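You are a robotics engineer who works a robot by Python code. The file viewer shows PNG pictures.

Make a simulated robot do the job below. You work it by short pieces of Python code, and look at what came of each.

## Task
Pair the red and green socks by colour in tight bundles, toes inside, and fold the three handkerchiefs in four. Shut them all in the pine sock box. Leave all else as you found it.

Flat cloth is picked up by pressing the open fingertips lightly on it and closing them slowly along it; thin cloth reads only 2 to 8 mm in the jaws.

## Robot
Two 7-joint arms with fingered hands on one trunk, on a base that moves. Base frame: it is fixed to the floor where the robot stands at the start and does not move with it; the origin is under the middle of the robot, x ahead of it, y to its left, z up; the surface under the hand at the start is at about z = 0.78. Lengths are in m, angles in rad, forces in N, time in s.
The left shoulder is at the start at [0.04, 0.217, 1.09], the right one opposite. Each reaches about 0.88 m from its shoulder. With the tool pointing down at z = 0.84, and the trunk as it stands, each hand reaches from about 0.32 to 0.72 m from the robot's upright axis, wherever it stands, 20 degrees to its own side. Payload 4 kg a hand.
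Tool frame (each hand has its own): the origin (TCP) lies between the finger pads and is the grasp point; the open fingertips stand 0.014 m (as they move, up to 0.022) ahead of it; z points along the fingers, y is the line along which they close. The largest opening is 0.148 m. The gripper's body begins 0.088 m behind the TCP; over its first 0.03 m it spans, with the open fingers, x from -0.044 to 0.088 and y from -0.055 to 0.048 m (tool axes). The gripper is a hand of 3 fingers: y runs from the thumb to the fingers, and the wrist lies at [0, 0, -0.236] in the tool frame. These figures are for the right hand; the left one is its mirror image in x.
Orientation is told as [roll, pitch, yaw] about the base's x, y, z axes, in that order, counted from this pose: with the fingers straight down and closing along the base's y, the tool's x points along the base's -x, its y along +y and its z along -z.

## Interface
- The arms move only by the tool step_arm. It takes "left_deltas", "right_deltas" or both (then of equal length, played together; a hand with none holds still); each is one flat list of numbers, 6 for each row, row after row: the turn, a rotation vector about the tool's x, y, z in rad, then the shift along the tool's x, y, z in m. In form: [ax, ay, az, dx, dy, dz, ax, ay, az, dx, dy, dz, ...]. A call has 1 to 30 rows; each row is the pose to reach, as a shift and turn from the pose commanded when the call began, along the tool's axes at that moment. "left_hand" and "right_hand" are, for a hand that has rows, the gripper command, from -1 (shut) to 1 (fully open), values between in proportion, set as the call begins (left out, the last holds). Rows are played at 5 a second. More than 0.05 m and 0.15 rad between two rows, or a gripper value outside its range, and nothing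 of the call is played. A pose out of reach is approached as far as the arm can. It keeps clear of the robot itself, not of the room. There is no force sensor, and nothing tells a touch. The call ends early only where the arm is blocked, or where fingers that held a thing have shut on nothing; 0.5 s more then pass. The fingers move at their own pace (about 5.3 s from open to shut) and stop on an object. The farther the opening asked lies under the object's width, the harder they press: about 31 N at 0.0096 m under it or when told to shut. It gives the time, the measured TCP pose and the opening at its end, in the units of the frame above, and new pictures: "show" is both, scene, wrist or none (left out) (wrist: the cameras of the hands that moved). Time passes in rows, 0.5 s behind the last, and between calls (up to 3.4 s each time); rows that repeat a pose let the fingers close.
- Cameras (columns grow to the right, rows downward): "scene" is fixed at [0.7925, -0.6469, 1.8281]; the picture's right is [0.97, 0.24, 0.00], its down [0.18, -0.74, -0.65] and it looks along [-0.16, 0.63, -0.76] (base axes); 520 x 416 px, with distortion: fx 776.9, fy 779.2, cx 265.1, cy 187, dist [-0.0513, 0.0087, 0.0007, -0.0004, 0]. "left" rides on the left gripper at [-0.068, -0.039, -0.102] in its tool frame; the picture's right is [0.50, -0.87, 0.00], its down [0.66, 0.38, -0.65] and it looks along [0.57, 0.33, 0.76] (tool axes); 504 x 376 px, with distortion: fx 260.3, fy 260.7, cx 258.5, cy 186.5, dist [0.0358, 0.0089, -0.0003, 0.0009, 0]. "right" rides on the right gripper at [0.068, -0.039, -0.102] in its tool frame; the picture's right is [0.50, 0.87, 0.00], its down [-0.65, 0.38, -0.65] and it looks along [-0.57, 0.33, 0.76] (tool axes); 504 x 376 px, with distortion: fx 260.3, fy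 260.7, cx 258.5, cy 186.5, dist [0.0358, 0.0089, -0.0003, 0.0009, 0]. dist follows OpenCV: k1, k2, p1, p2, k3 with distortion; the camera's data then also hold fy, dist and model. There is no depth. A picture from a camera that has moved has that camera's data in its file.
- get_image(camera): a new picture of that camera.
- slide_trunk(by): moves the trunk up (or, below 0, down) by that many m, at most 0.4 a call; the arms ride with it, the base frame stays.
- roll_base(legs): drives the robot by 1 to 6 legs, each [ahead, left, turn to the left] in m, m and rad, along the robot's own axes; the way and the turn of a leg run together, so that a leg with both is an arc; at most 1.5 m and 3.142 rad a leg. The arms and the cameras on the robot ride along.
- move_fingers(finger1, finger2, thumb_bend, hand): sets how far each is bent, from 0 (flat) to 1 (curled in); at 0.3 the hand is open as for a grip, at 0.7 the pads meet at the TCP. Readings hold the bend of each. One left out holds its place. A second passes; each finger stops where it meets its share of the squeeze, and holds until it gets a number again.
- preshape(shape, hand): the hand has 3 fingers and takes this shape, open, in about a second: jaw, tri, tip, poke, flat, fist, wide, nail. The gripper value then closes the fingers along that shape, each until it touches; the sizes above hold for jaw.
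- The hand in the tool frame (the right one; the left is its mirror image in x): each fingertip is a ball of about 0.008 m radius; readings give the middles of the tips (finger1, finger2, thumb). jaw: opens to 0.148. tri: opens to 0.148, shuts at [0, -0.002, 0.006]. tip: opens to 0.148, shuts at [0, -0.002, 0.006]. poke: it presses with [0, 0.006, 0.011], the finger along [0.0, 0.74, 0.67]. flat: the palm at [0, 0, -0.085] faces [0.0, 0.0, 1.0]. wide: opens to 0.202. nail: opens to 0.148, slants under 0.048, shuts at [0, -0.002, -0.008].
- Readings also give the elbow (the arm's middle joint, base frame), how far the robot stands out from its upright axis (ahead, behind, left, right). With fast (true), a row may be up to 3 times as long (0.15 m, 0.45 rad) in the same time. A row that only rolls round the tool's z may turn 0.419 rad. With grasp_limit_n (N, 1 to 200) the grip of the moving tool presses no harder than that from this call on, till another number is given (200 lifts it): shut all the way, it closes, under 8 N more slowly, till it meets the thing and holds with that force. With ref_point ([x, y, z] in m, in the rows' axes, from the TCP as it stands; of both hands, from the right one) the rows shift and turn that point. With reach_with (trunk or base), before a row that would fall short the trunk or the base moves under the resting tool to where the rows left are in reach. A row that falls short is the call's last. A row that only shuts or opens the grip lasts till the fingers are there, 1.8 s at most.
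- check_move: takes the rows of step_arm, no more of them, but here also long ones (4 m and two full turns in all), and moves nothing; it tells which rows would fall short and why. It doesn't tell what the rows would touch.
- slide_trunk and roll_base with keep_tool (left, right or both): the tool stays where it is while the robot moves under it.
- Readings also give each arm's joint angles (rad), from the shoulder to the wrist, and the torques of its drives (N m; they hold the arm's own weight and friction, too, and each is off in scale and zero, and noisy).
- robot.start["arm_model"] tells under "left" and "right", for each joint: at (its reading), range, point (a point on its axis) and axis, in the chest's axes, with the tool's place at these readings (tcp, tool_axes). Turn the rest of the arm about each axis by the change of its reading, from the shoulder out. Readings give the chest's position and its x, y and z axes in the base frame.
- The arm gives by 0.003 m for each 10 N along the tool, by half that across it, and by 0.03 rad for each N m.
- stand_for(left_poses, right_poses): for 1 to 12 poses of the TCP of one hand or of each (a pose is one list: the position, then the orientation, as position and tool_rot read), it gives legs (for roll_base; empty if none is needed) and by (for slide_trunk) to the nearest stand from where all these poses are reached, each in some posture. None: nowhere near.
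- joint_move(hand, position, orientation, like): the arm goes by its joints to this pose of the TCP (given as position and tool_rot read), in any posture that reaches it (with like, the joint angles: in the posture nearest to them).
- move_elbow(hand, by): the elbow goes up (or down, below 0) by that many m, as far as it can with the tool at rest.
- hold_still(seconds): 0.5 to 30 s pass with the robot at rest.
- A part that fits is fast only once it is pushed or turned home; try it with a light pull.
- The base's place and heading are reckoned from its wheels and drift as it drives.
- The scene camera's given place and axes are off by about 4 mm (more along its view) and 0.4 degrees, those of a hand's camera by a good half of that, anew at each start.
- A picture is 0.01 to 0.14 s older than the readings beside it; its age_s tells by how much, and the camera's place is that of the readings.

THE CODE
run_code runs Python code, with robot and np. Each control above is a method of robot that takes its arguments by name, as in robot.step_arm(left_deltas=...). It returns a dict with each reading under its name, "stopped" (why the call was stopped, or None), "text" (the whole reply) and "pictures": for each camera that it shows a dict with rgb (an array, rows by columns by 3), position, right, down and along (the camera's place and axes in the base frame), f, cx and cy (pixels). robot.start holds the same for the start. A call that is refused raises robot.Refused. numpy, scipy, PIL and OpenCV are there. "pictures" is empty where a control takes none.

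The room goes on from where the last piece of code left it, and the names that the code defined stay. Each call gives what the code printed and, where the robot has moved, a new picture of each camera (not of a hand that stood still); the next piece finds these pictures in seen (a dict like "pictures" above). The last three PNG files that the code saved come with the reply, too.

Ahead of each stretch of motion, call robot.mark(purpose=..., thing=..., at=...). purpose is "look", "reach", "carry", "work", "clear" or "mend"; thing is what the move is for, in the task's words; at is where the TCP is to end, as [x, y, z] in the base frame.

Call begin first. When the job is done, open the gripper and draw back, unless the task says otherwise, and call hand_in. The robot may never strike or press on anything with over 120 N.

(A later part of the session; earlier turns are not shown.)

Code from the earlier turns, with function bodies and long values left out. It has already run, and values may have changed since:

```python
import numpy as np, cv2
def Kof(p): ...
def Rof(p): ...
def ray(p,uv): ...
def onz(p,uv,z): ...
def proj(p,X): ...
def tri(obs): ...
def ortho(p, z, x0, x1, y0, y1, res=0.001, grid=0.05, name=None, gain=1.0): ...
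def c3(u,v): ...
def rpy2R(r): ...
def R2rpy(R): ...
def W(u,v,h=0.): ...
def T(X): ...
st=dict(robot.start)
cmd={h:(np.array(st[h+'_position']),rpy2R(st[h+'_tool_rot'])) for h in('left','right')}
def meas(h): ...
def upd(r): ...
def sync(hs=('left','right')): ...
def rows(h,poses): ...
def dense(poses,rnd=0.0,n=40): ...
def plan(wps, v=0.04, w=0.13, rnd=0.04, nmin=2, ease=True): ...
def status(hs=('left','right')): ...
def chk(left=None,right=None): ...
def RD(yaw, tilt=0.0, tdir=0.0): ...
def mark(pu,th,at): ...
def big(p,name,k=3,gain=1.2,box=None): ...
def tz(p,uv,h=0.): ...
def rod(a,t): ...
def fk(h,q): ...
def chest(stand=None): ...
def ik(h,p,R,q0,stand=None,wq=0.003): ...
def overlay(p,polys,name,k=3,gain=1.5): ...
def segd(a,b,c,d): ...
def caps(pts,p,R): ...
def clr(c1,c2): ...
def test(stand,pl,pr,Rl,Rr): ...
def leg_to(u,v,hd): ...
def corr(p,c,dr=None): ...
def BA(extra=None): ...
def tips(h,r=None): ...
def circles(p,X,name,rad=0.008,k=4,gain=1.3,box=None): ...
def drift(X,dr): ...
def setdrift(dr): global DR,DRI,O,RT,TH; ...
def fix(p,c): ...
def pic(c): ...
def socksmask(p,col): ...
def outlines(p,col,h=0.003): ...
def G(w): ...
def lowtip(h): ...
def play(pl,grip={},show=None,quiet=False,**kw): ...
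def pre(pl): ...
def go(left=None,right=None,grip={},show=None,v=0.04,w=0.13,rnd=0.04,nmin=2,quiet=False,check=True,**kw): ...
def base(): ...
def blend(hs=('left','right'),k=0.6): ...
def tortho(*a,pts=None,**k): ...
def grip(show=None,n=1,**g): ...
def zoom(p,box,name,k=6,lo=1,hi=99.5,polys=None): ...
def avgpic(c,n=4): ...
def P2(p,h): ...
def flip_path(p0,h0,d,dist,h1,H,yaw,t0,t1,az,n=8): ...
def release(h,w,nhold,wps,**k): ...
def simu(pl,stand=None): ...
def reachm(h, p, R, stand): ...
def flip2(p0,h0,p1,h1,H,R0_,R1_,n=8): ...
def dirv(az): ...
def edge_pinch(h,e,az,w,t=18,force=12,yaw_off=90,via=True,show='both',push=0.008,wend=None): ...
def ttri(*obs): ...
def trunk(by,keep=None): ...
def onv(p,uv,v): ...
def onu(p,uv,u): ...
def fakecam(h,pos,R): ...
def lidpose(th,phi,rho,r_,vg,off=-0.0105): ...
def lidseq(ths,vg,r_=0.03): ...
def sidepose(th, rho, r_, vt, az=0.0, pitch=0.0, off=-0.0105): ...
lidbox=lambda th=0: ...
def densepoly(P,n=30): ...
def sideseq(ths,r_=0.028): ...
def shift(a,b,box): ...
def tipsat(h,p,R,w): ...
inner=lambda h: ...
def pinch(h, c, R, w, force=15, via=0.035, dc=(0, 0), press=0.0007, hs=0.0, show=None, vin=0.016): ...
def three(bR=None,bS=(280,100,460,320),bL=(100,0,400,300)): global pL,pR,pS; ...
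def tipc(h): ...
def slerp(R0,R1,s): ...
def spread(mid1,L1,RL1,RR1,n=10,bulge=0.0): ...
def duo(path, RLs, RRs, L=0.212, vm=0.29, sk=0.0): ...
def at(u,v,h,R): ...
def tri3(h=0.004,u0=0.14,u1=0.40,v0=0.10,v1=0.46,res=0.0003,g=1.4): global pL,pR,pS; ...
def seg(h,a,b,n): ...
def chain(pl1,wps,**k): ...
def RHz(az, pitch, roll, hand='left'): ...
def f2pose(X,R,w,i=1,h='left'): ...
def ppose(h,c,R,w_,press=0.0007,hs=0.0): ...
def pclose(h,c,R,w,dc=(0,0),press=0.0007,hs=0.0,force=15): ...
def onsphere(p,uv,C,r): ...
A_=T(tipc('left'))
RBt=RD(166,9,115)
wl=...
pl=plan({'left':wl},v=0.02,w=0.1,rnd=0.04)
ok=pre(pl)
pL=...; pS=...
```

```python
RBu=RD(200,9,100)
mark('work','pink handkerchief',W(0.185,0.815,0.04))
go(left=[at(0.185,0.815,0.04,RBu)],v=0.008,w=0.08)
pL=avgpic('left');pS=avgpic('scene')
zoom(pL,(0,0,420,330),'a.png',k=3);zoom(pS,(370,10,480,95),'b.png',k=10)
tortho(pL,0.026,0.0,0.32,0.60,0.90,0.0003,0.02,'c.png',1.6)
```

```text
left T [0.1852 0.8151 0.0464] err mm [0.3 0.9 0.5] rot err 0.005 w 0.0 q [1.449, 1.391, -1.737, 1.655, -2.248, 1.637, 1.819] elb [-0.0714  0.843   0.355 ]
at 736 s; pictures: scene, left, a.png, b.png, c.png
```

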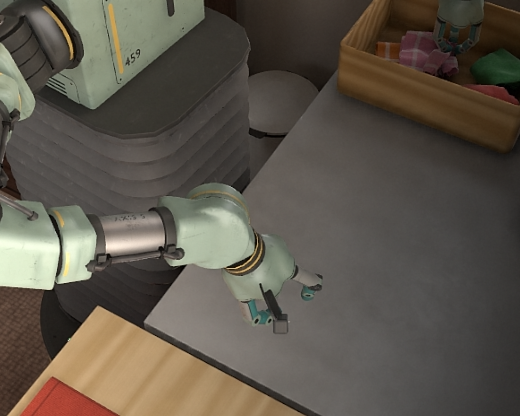

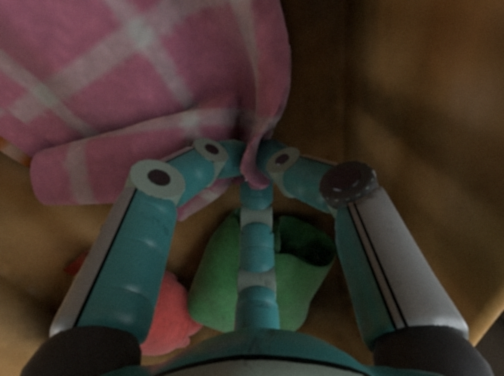

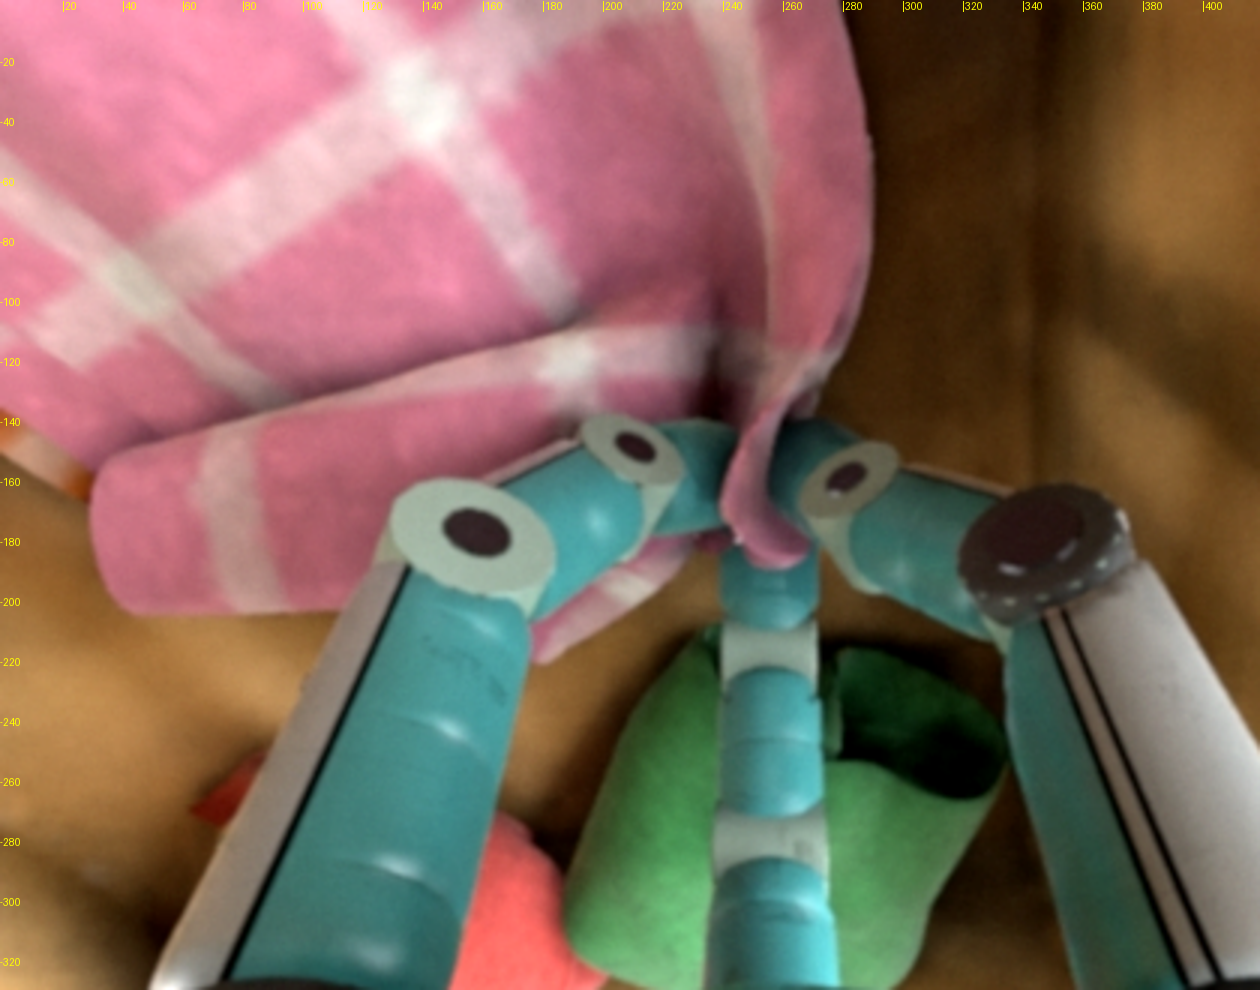

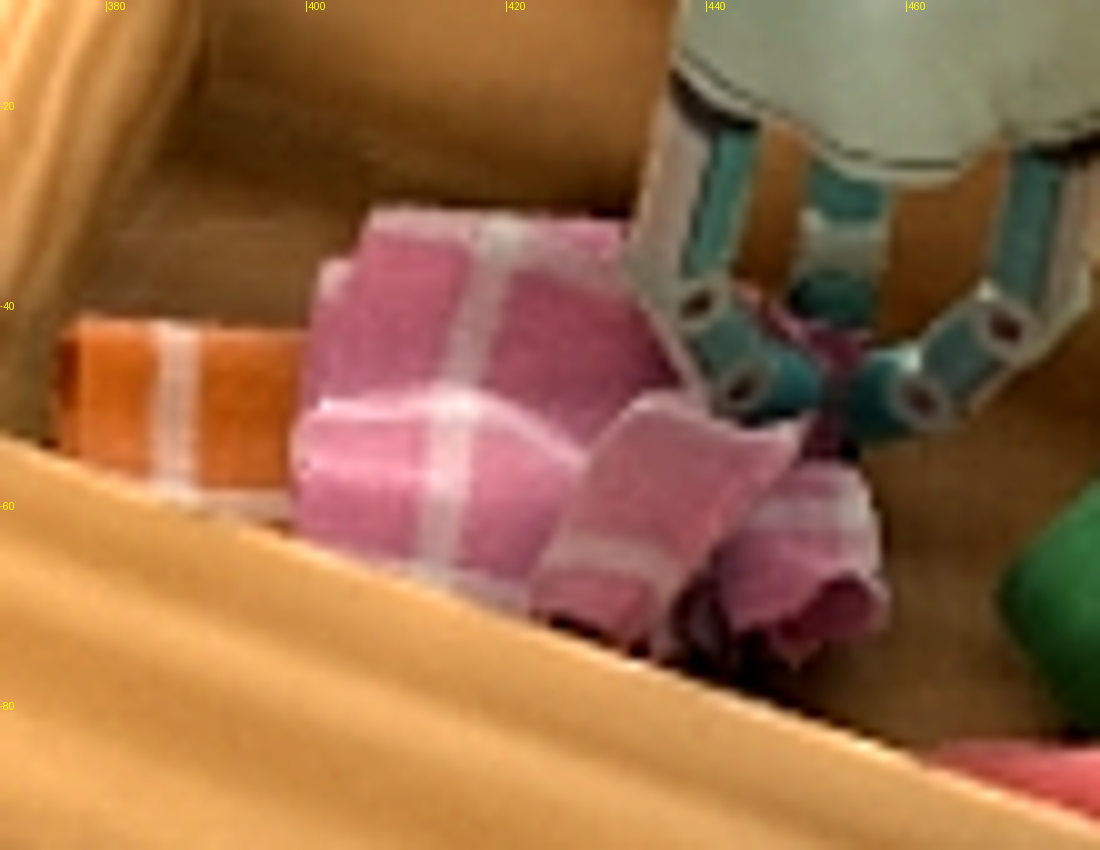

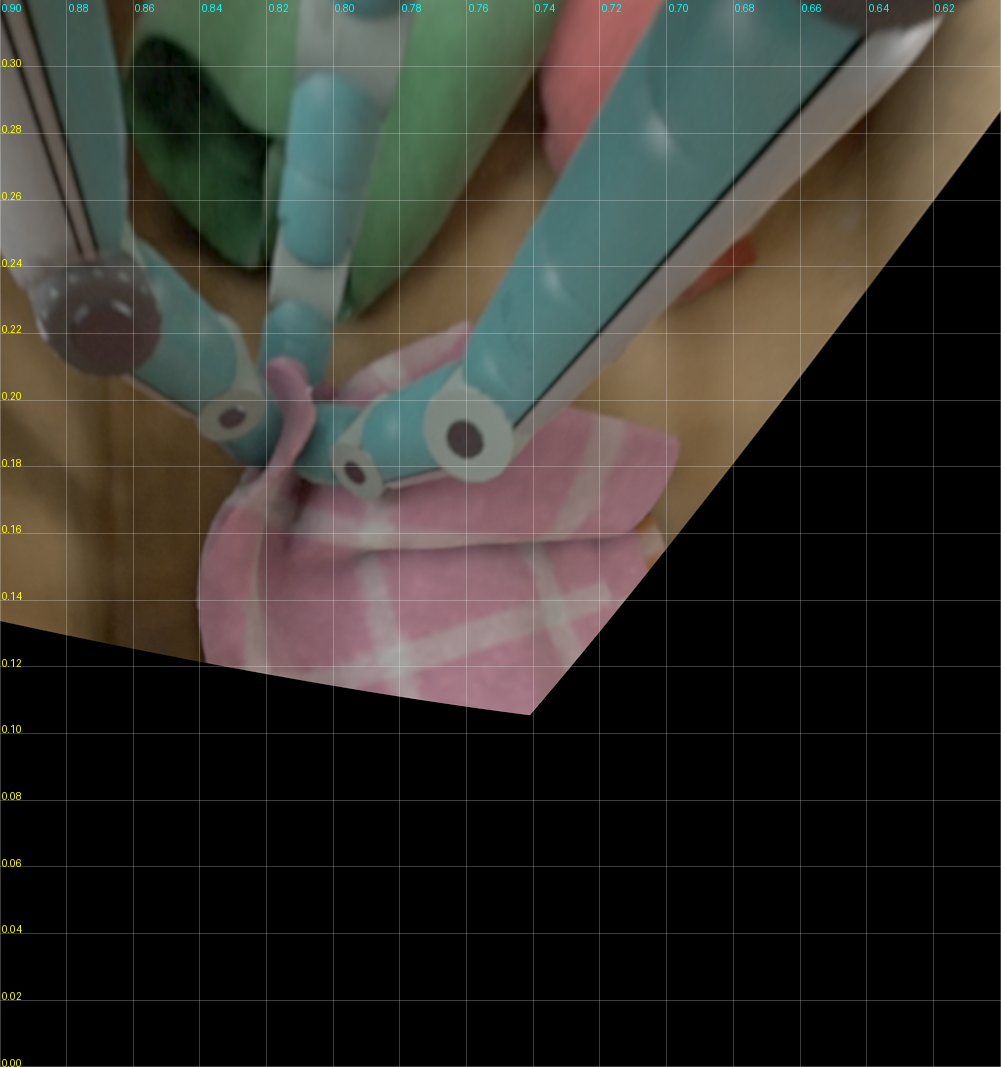

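```python
import inspect
status()
```

```text
left T [0.1852 0.8151 0.0464] err mm [0.3 0.9 0.5] rot err 0.005 w 0.0 q [1.449, 1.391, -1.737, 1.655, -2.248, 1.637, 1.819] elb [-0.0714  0.843   0.355 ]
right T [0.2091 0.0692 0.1462] err mm [0.7 1.2 0.8] rot err 0.004 w 0.04 q [1.97, 0.88, -2.178, 2.047, -1.676, 0.888, 0.387] elb [-0.0133 -0.2187  0.454 ]
at 736 s; pictures: none, as the robot has not moved
```

```python
pL=avgpic('left');pS=avgpic('scene')
zoom(pL,(0,0,504,376),'a.png',k=2)
zoom(pS,(0,0,520,416),'b.png',k=2)
tortho(pL,0.025,0.0,0.40,0.60,0.90,0.0004,0.02,'c.png',1.4)
print(T(pL['position']))
```

```text
[0.1115 0.8128 0.1521]
at 736 s; pictures: a.png, b.png, c.png
```

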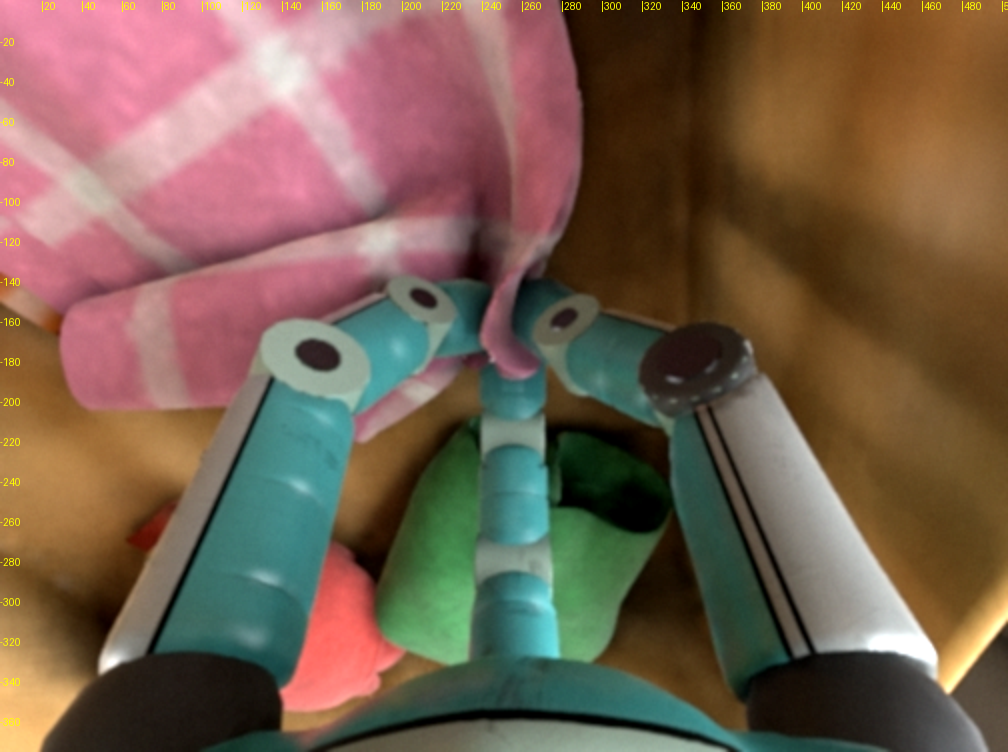

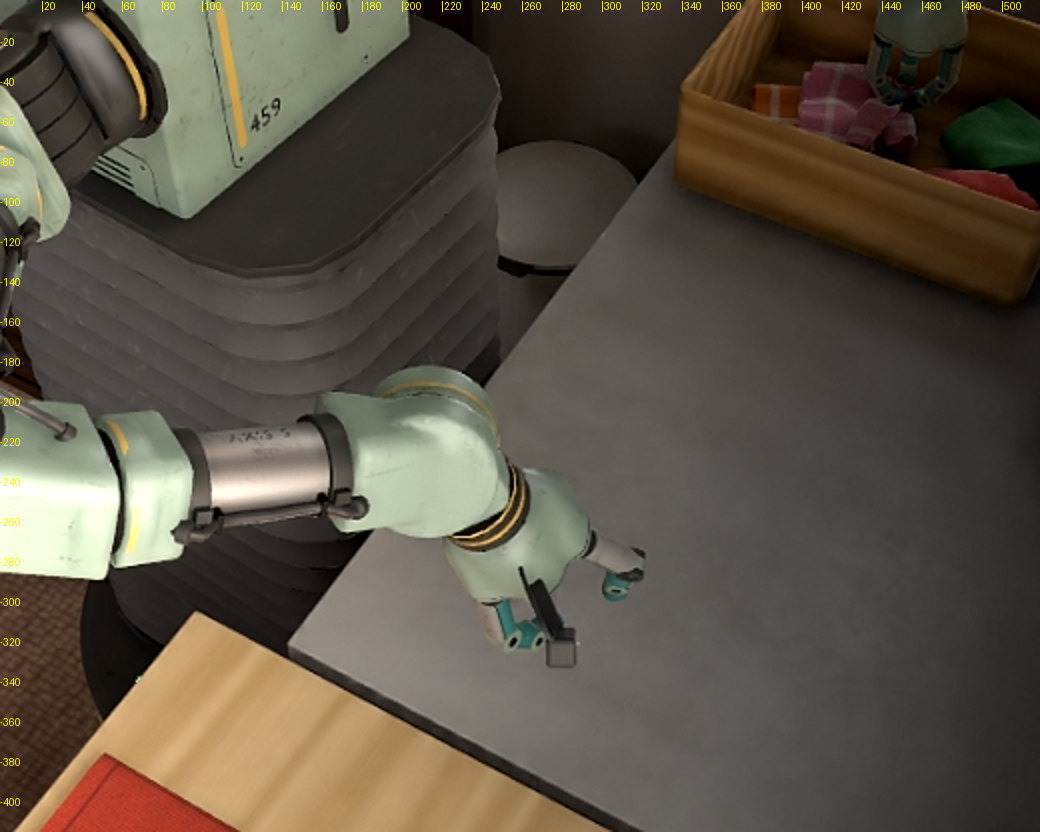

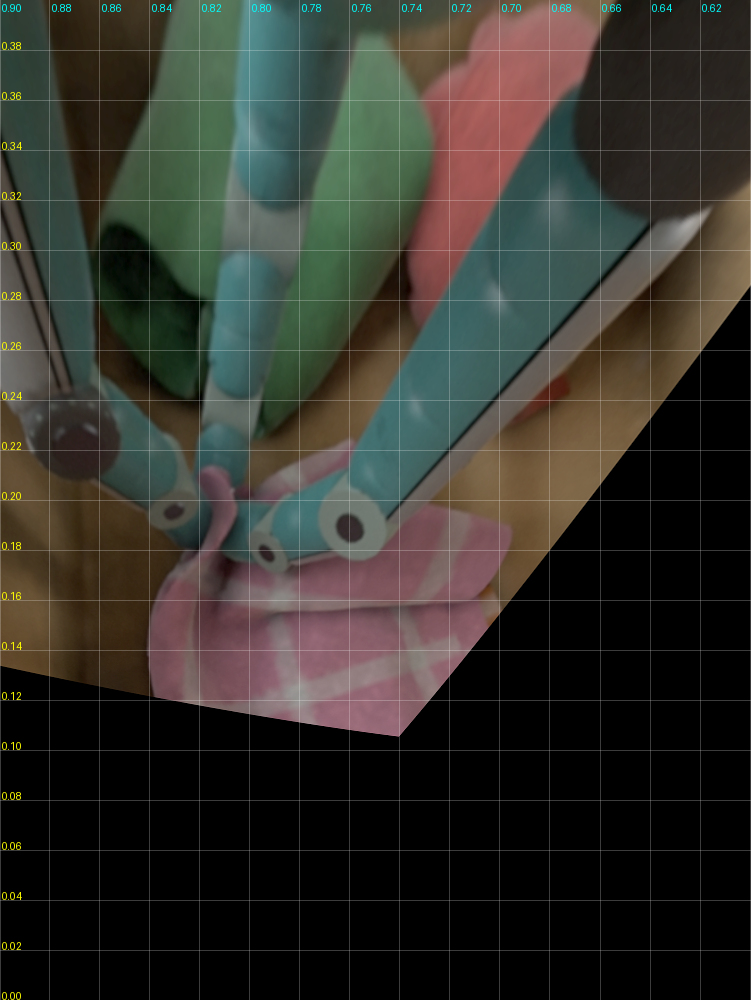

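```python
mark('clear','pink handkerchief',W(0.20,0.74,0.19))
R1=RD(200,5,100)
release('left',0.034,3,[at(0.187,0.810,0.046,RBu),at(0.189,0.806,0.085,RBu),at(0.195,0.78,0.15,RBu),at(0.205,0.74,0.20,R1)],v=0.016)
pL=avgpic('left');pS=avgpic('scene')
zoom(pL,(0,0,504,376),'a.png',k=2)
zoom(pS,(330,0,520,150),'b.png',k=5)
tortho(pL,0.025,0.0,0.30,0.60,0.90,0.0004,0.02,'c.png',1.4)
print(T(pL['position']))
```

```text
left T [0.2055 0.74   0.207 ] err mm [0.5 0.4 1. ] rot err 0.003 w 0.0348 q [1.815, 1.318, -1.656, 1.765, -2.327, 2.194, 1.67] elb [-0.0479  0.8331  0.398 ]
[0.1297 0.7448 0.3112]
at 740 s; pictures: scene, left, a.png, b.png, c.png
```

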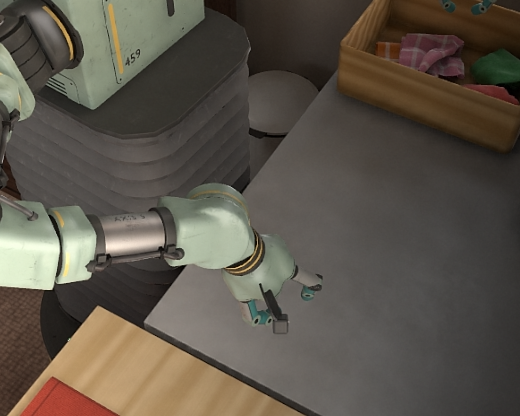

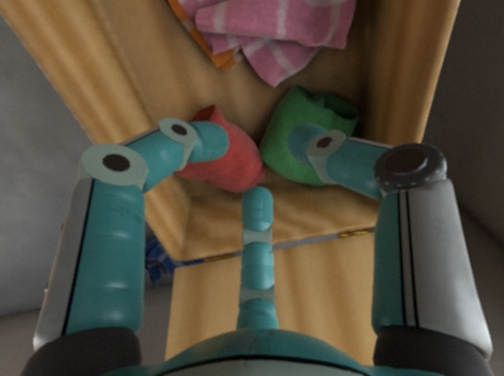

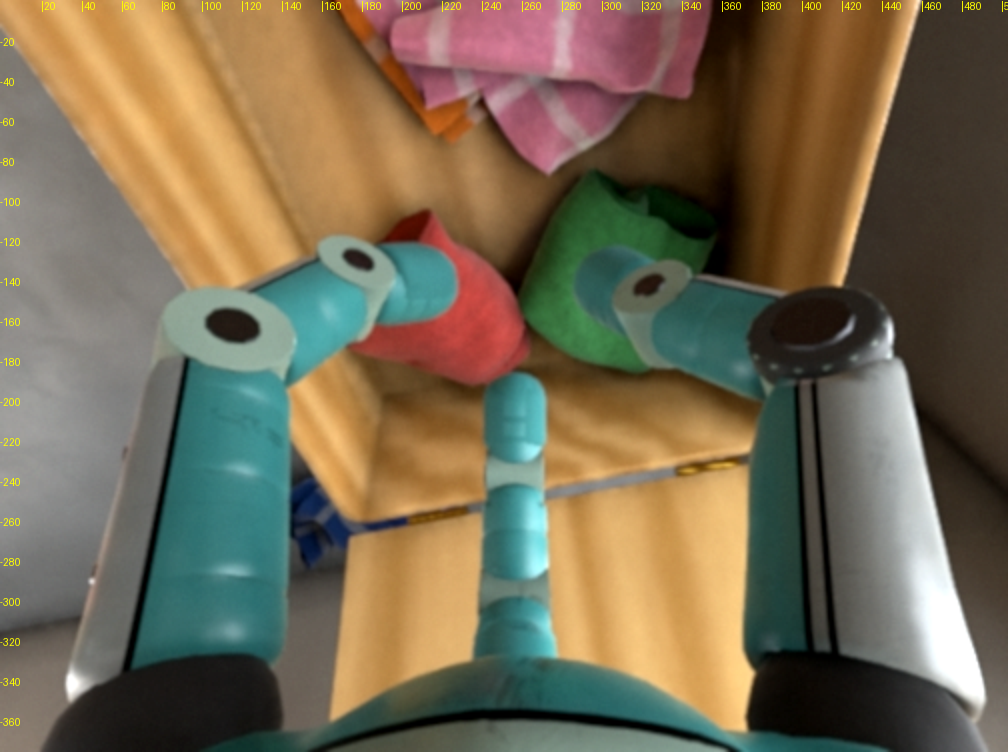

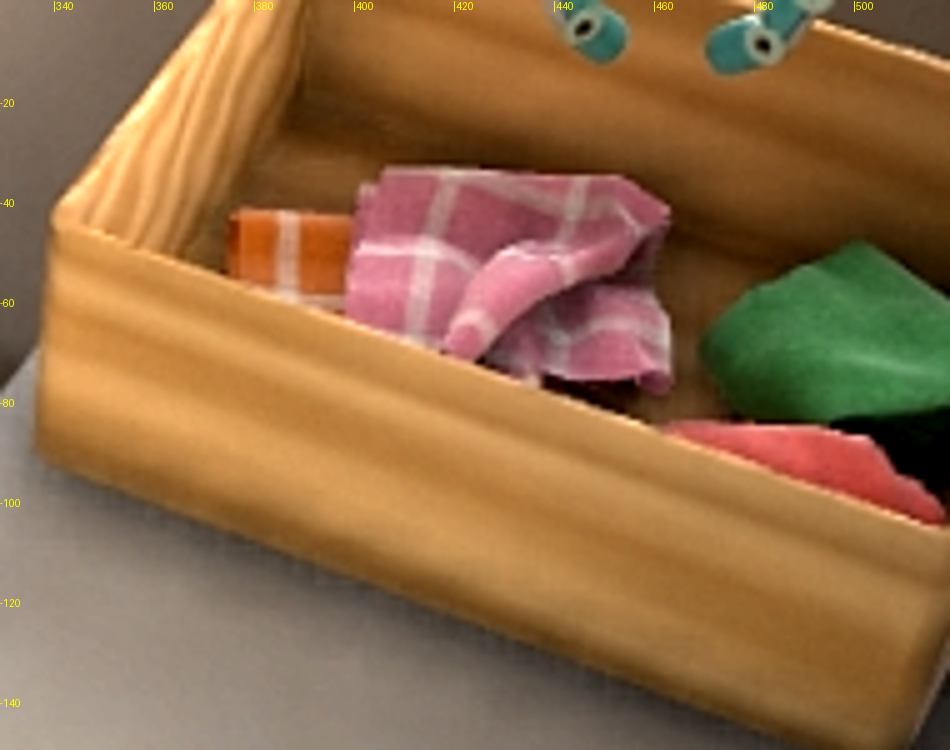

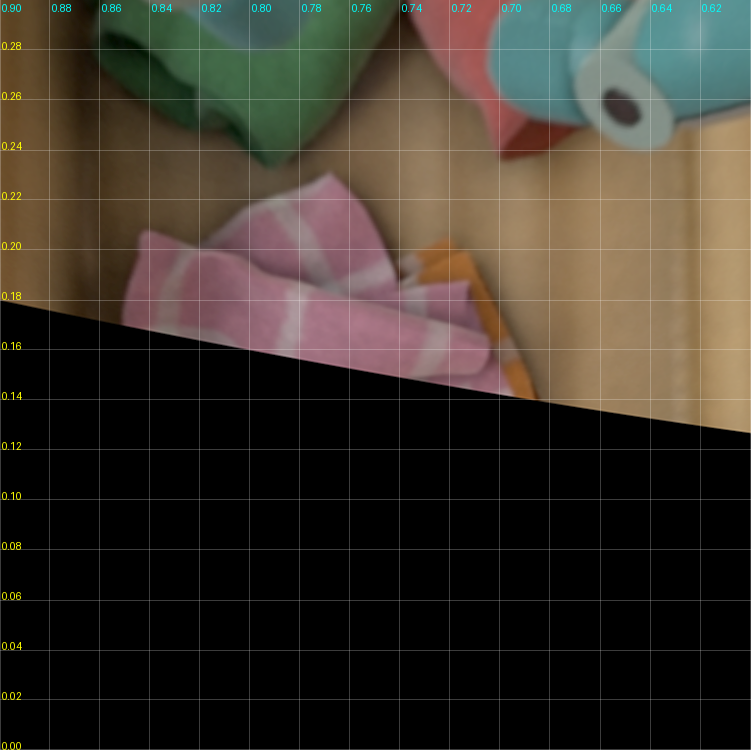

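```python
mark('look','pink handkerchief',W(0.125,0.745,0.20))
R2=RD(200,8,170)
go(left=at(0.115,0.745,0.195,R2),v=0.03)
pL2=avgpic('left')
zoom(pL2,(120,0,420,220),'a.png',k=4)
tortho(pL2,0.025,0.0,0.30,0.60,0.90,0.0004,0.02,'c.png',1.4)
print(T(pL2['position']))
```

```text
left T [0.1156 0.7452 0.2021] err mm [-0.1  0.4  1.2] rot err 0.003 w 0.0348 q [1.845, 1.492, -1.663, 1.943, -2.32, 2.363, 1.581] elb [-0.1067  0.8538  0.385 ]
[0.0532 0.7569 0.3144]
at 742 s; pictures: scene, left, a.png, c.png
```

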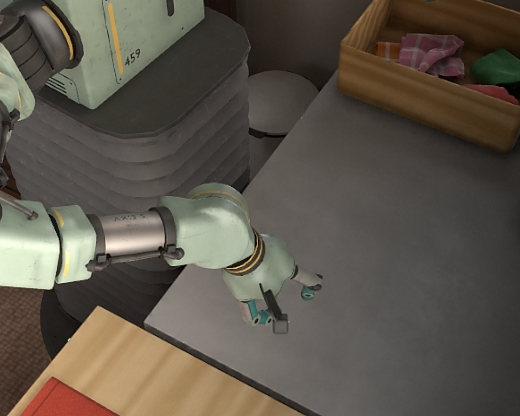

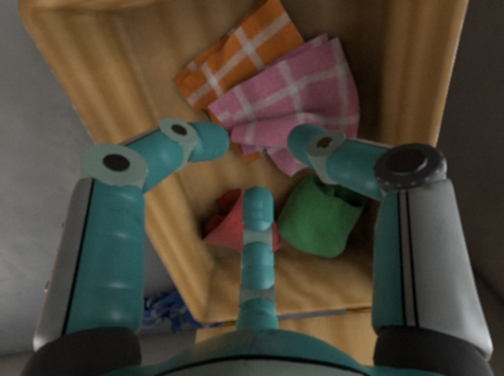

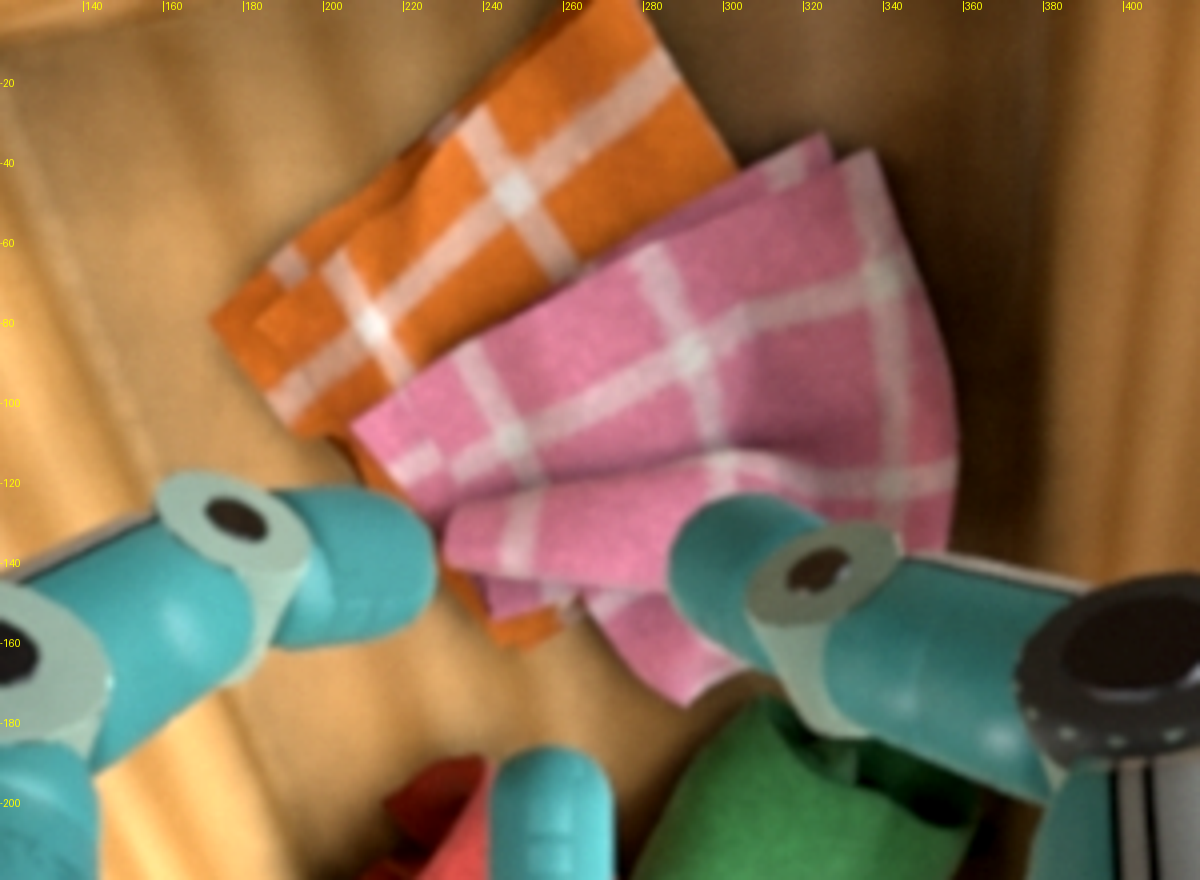

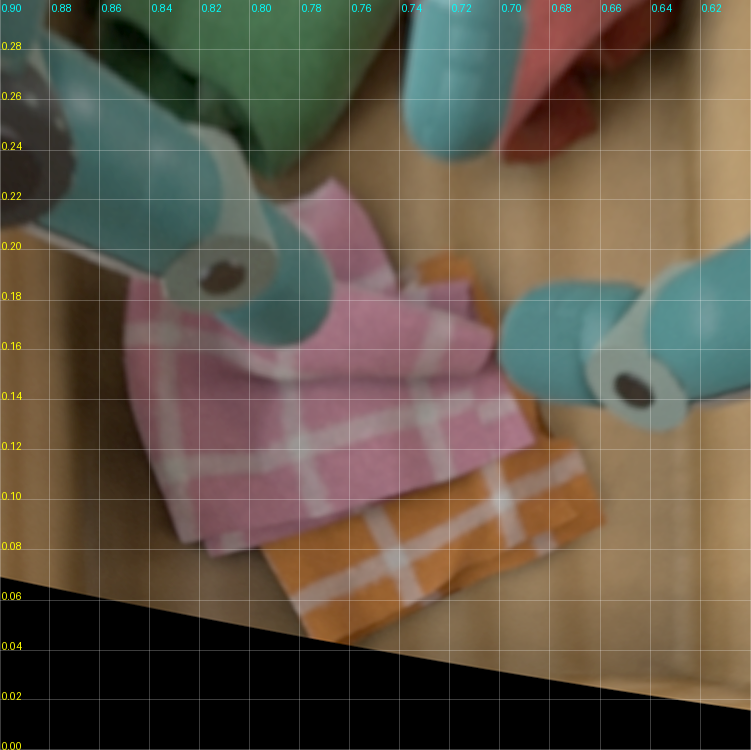

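```python
pS=avgpic('scene')
print('apex',ttri((pL,(345,48.5)),(pS,(463.3,41.5))))
print('wave end',ttri((pL,(196,22)),(pL2,(231.5,134.5)),(pS,(419,69))))
print('wave end LL',ttri((pL,(196,22)),(pL2,(231.5,134.5))))
print('low corner',ttri((pL,(274,86)),(pL2,(291.5,176))))
print('corner2',ttri((pL,(214,53)),(pL2,(243.3,154))))
print('orange',ttri((pL,(225,70)),(pL2,(246,161))))
print('stripe3 on wave far edge',ttri((pL,(219.5,33)),(pL2,(248,143))))
print('cross on wave',ttri((pL2,(299.5,115)),(pS,(434,49))))
zoom(pS,(385,15,485,95),'a.png',k=11)
zoom(pL,(160,0,370,110),'b.png',k=6)
zoom(pL2,(190,20,370,190),'c.png',k=6)
```

```text
[0.2033 0.8375 0.0433] [array([0. , 0.1]), array([-0.,  0.])]
apex [0.2033 0.8375 0.0433]
[0.1561 0.7089 0.045 ] [array([ 0.4, -2.2]), array([0.9, 2.9]), array([-1. ,  0.4])]
wave end [0.1561 0.7089 0.045 ]
[0.1594 0.7055 0.0268] [array([-0.,  0.]), array([ 0., -0.])]
wave end LL [0.1594 0.7055 0.0268]
[0.2316 0.7686 0.0197] [array([-0.2, -0. ]), array([0.2, 0. ])]
low corner [0.2316 0.7686 0.0197]
[0.1867 0.714  0.0258] [array([-0.3,  0. ]), array([ 0.2, -0. ])]
corner2 [0.1867 0.714  0.0258]
[0.2088 0.7153 0.0031] [array([-3.4, -0.2]), array([2.8, 0.2])]
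orange [0.2088 0.7153 0.0031]
[0.1702 0.7239 0.0342] [array([-0.8,  0. ]), array([ 0.6, -0. ])]
stripe3 on wave far edge [0.1702 0.7239 0.0342]
[0.1533 0.7876 0.0367] [array([3.5, 4.9]), array([-3.2,  0.8])]
cross on wave [0.1533 0.7876 0.0367]
at 742 s; pictures: a.png, b.png, c.png
```

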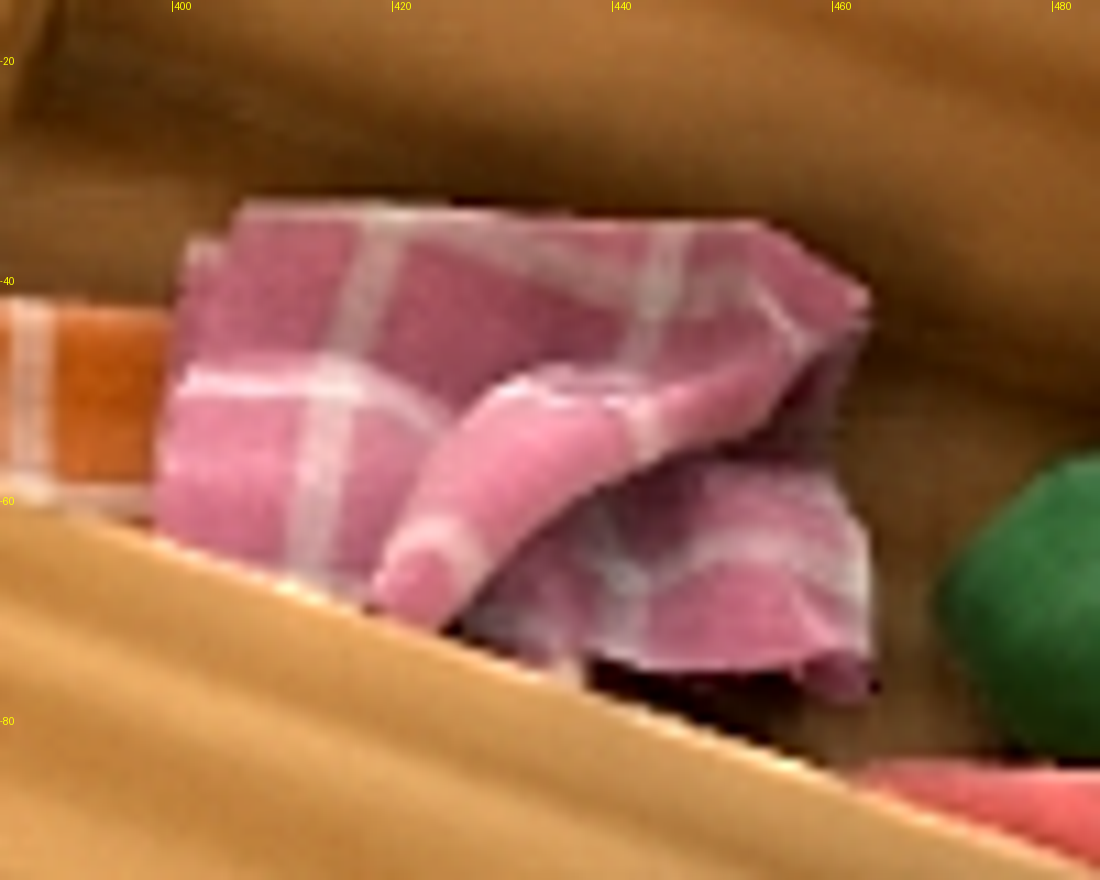

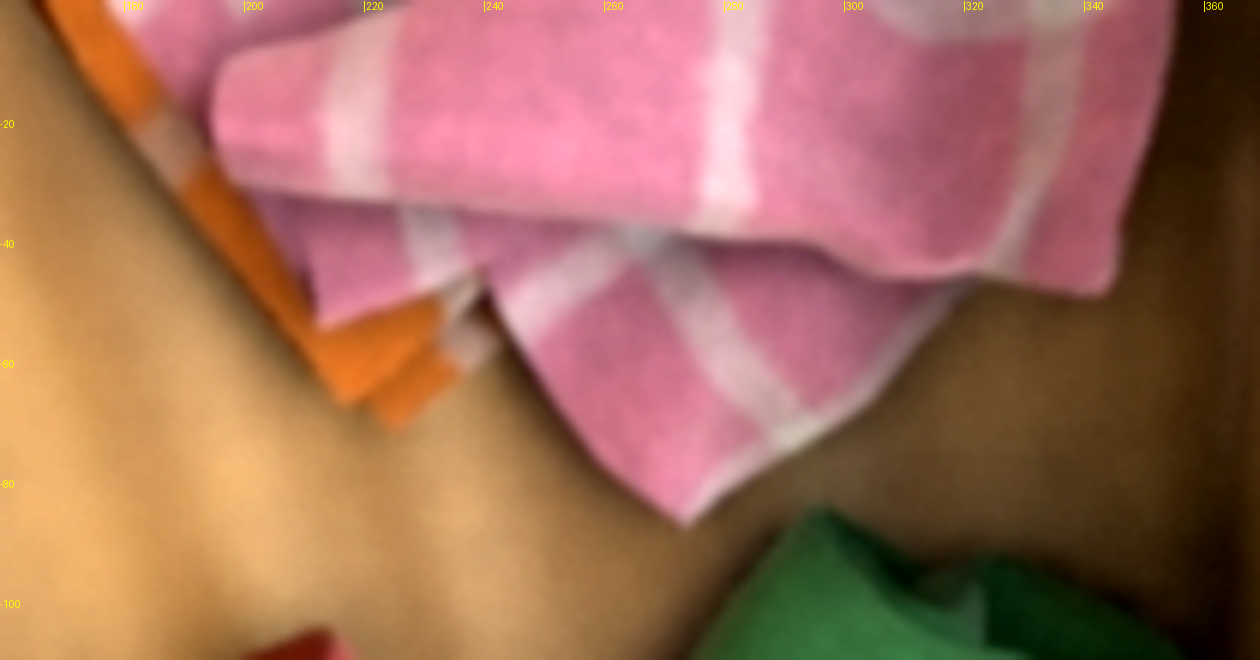

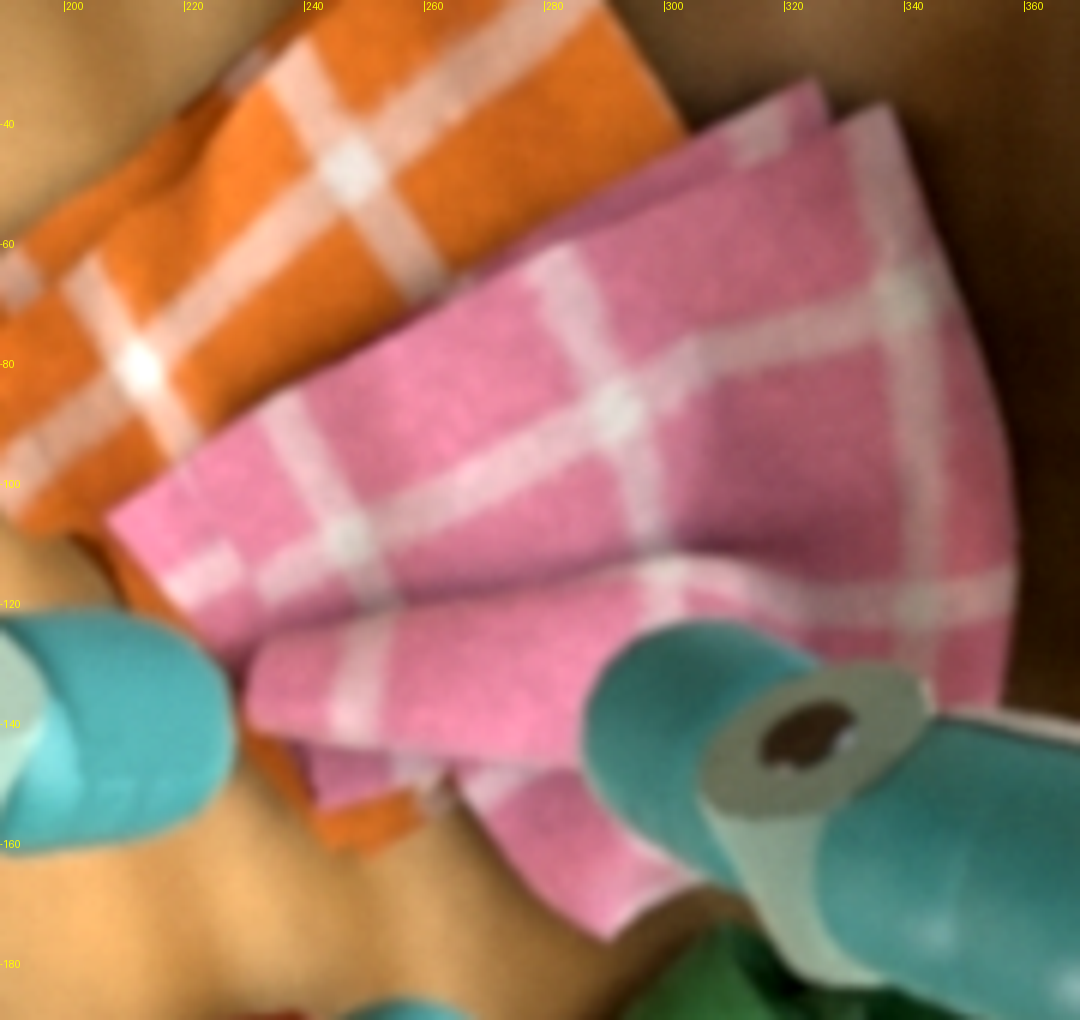

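```python
print('cross',ttri((pL2,(291.5,87.5)),(pS,(415,49.5))))
Rs=RD(200,14,170)
w=0.035
P=[(0.128,0.733,0.09),(0.128,0.733,0.036),(0.140,0.734,0.033),(0.18,0.738,0.032),(0.215,0.742,0.027),(0.222,0.743,0.030),(0.222,0.743,0.075)]
wps=[f2pose(x,Rs,w) for x in P]
print(T(tipsat('left',*wps[1],w)))
mark('work','pink handkerchief',W(*P[5]))
pl1=plan({'left':wps[:2]},0.03,0.1,0.015)
pl=chain(pl1,{'left':wps[2:]},v=0.01,w=0.1,rnd=0.006)
print(len(pl['left']),pre(pl))
```

```text
[0.1211 0.7802 0.0293] [array([0.9, 1.4]), array([-0.8,  0.1])]
cross [0.1211 0.7802 0.0293]
[[0.0876 0.7177 0.0453]
 [0.128  0.733  0.036 ]
 [0.0953 0.7612 0.0453]]
24 True
at 742 s; pictures: scene
```

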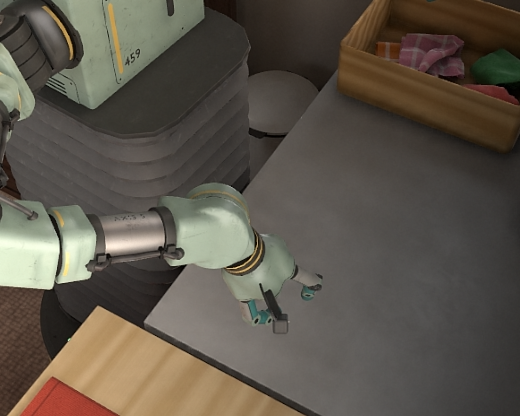

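```python
play(pl)
pL=avgpic('left');pS=avgpic('scene')
zoom(pL,(0,0,504,376),'a.png',k=2)
zoom(pS,(385,15,485,95),'b.png',k=10)
tortho(pL,0.025,0.0,0.30,0.60,0.90,0.0004,0.02,'c.png',1.4)
```

```text
left T [0.1994 0.7478 0.0874] err mm [0.5 0.6 0.4] rot err 0.006 w 0.0348 q [1.618, 1.215, -1.826, 1.536, -2.122, 1.937, 1.688] elb [-0.0119  0.8164  0.371 ]
at 747 s; pictures: scene, left, a.png, b.png, c.png
```

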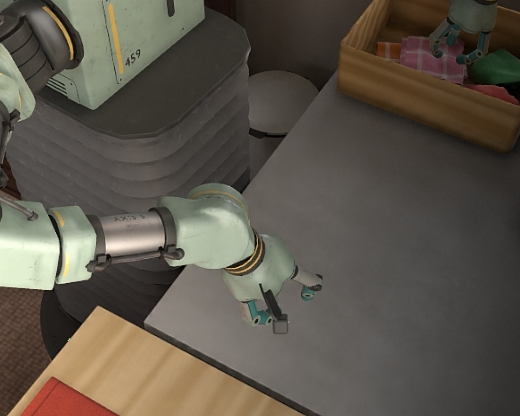

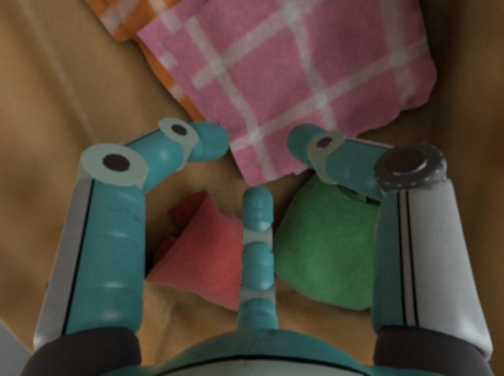

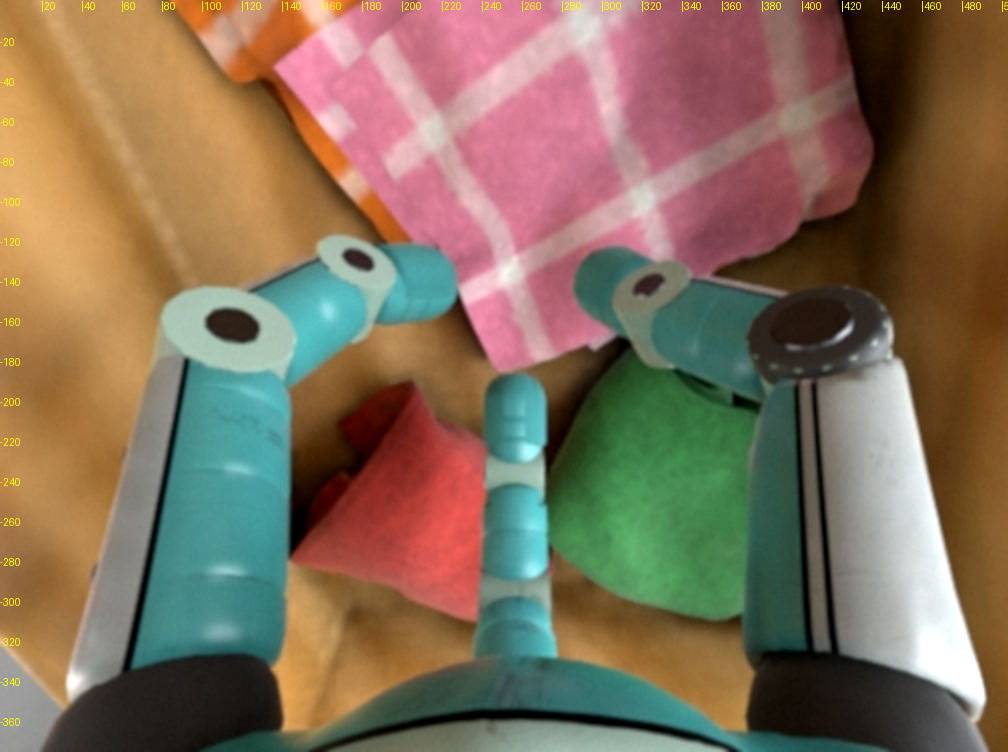

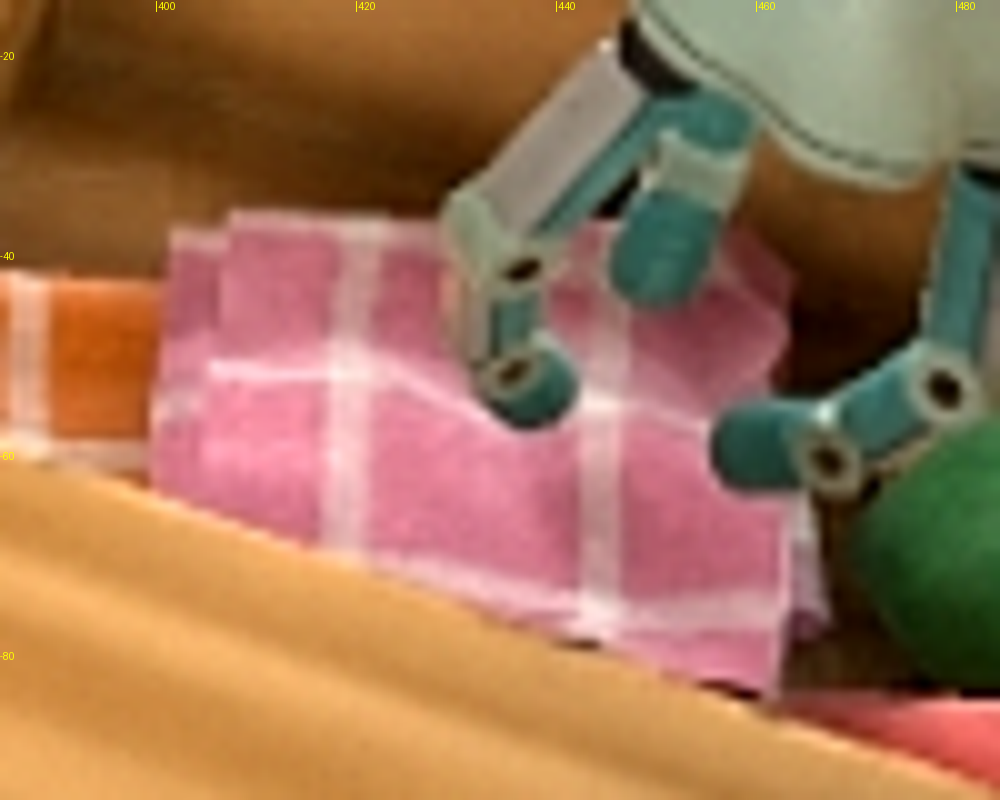

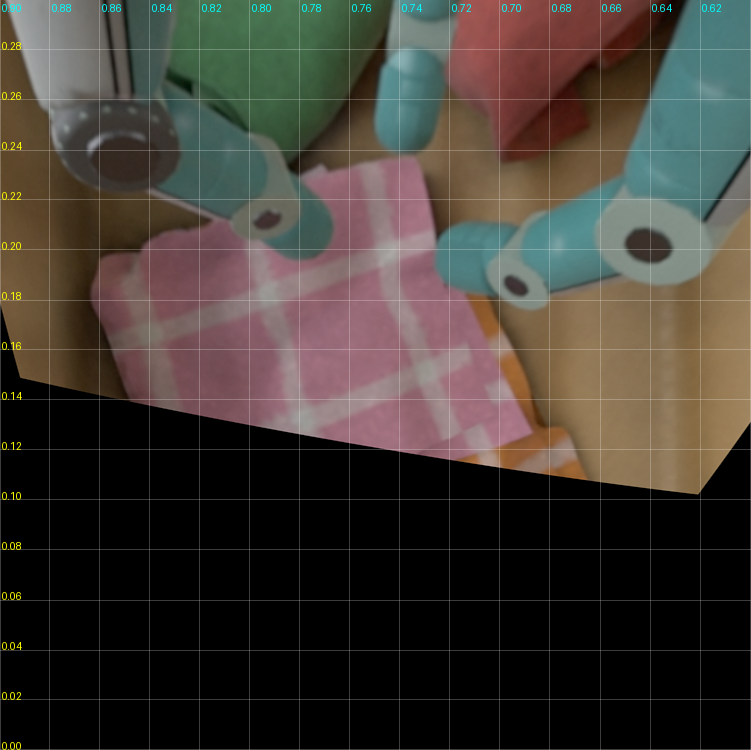

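```python
pR=avgpic('right')
zoom(pR,(0,0,504,376),'a.png',k=2)
print(T(pR['position']))
print(T(st['chest_position']) if 'chest_position' in st else [k for k in st])
```

```text
[ 0.2495 -0.0168  0.2331]
['stopped', 'text', 't', 'left_position', 'left_tool_rot', 'left_gripper_width', 'left_shape', 'left_bend', 'left_fingertips', 'left_joint angles', 'left_joint torques', 'left_elbow', 'right_position', 'right_tool_rot', 'right_gripper_width', 'right_shape', 'right_bend', 'right_fingertips', 'right_joint angles', 'right_joint torques', 'right_elbow', 'trunk travel left (down, up)', 'robot x, y, heading', 'stands out', 'chest position', 'chest axes', 'pictures', 'arm_model', "left joints allow a turn about the tool's z of", "right joints allow a turn about the tool's z of", 'left hand out of reach, approached as far as the arm can', 'right hand out of reach, approached as far as the arm can', 'stopped in row 12 (left hand)']
at 747 s; pictures: a.png
```

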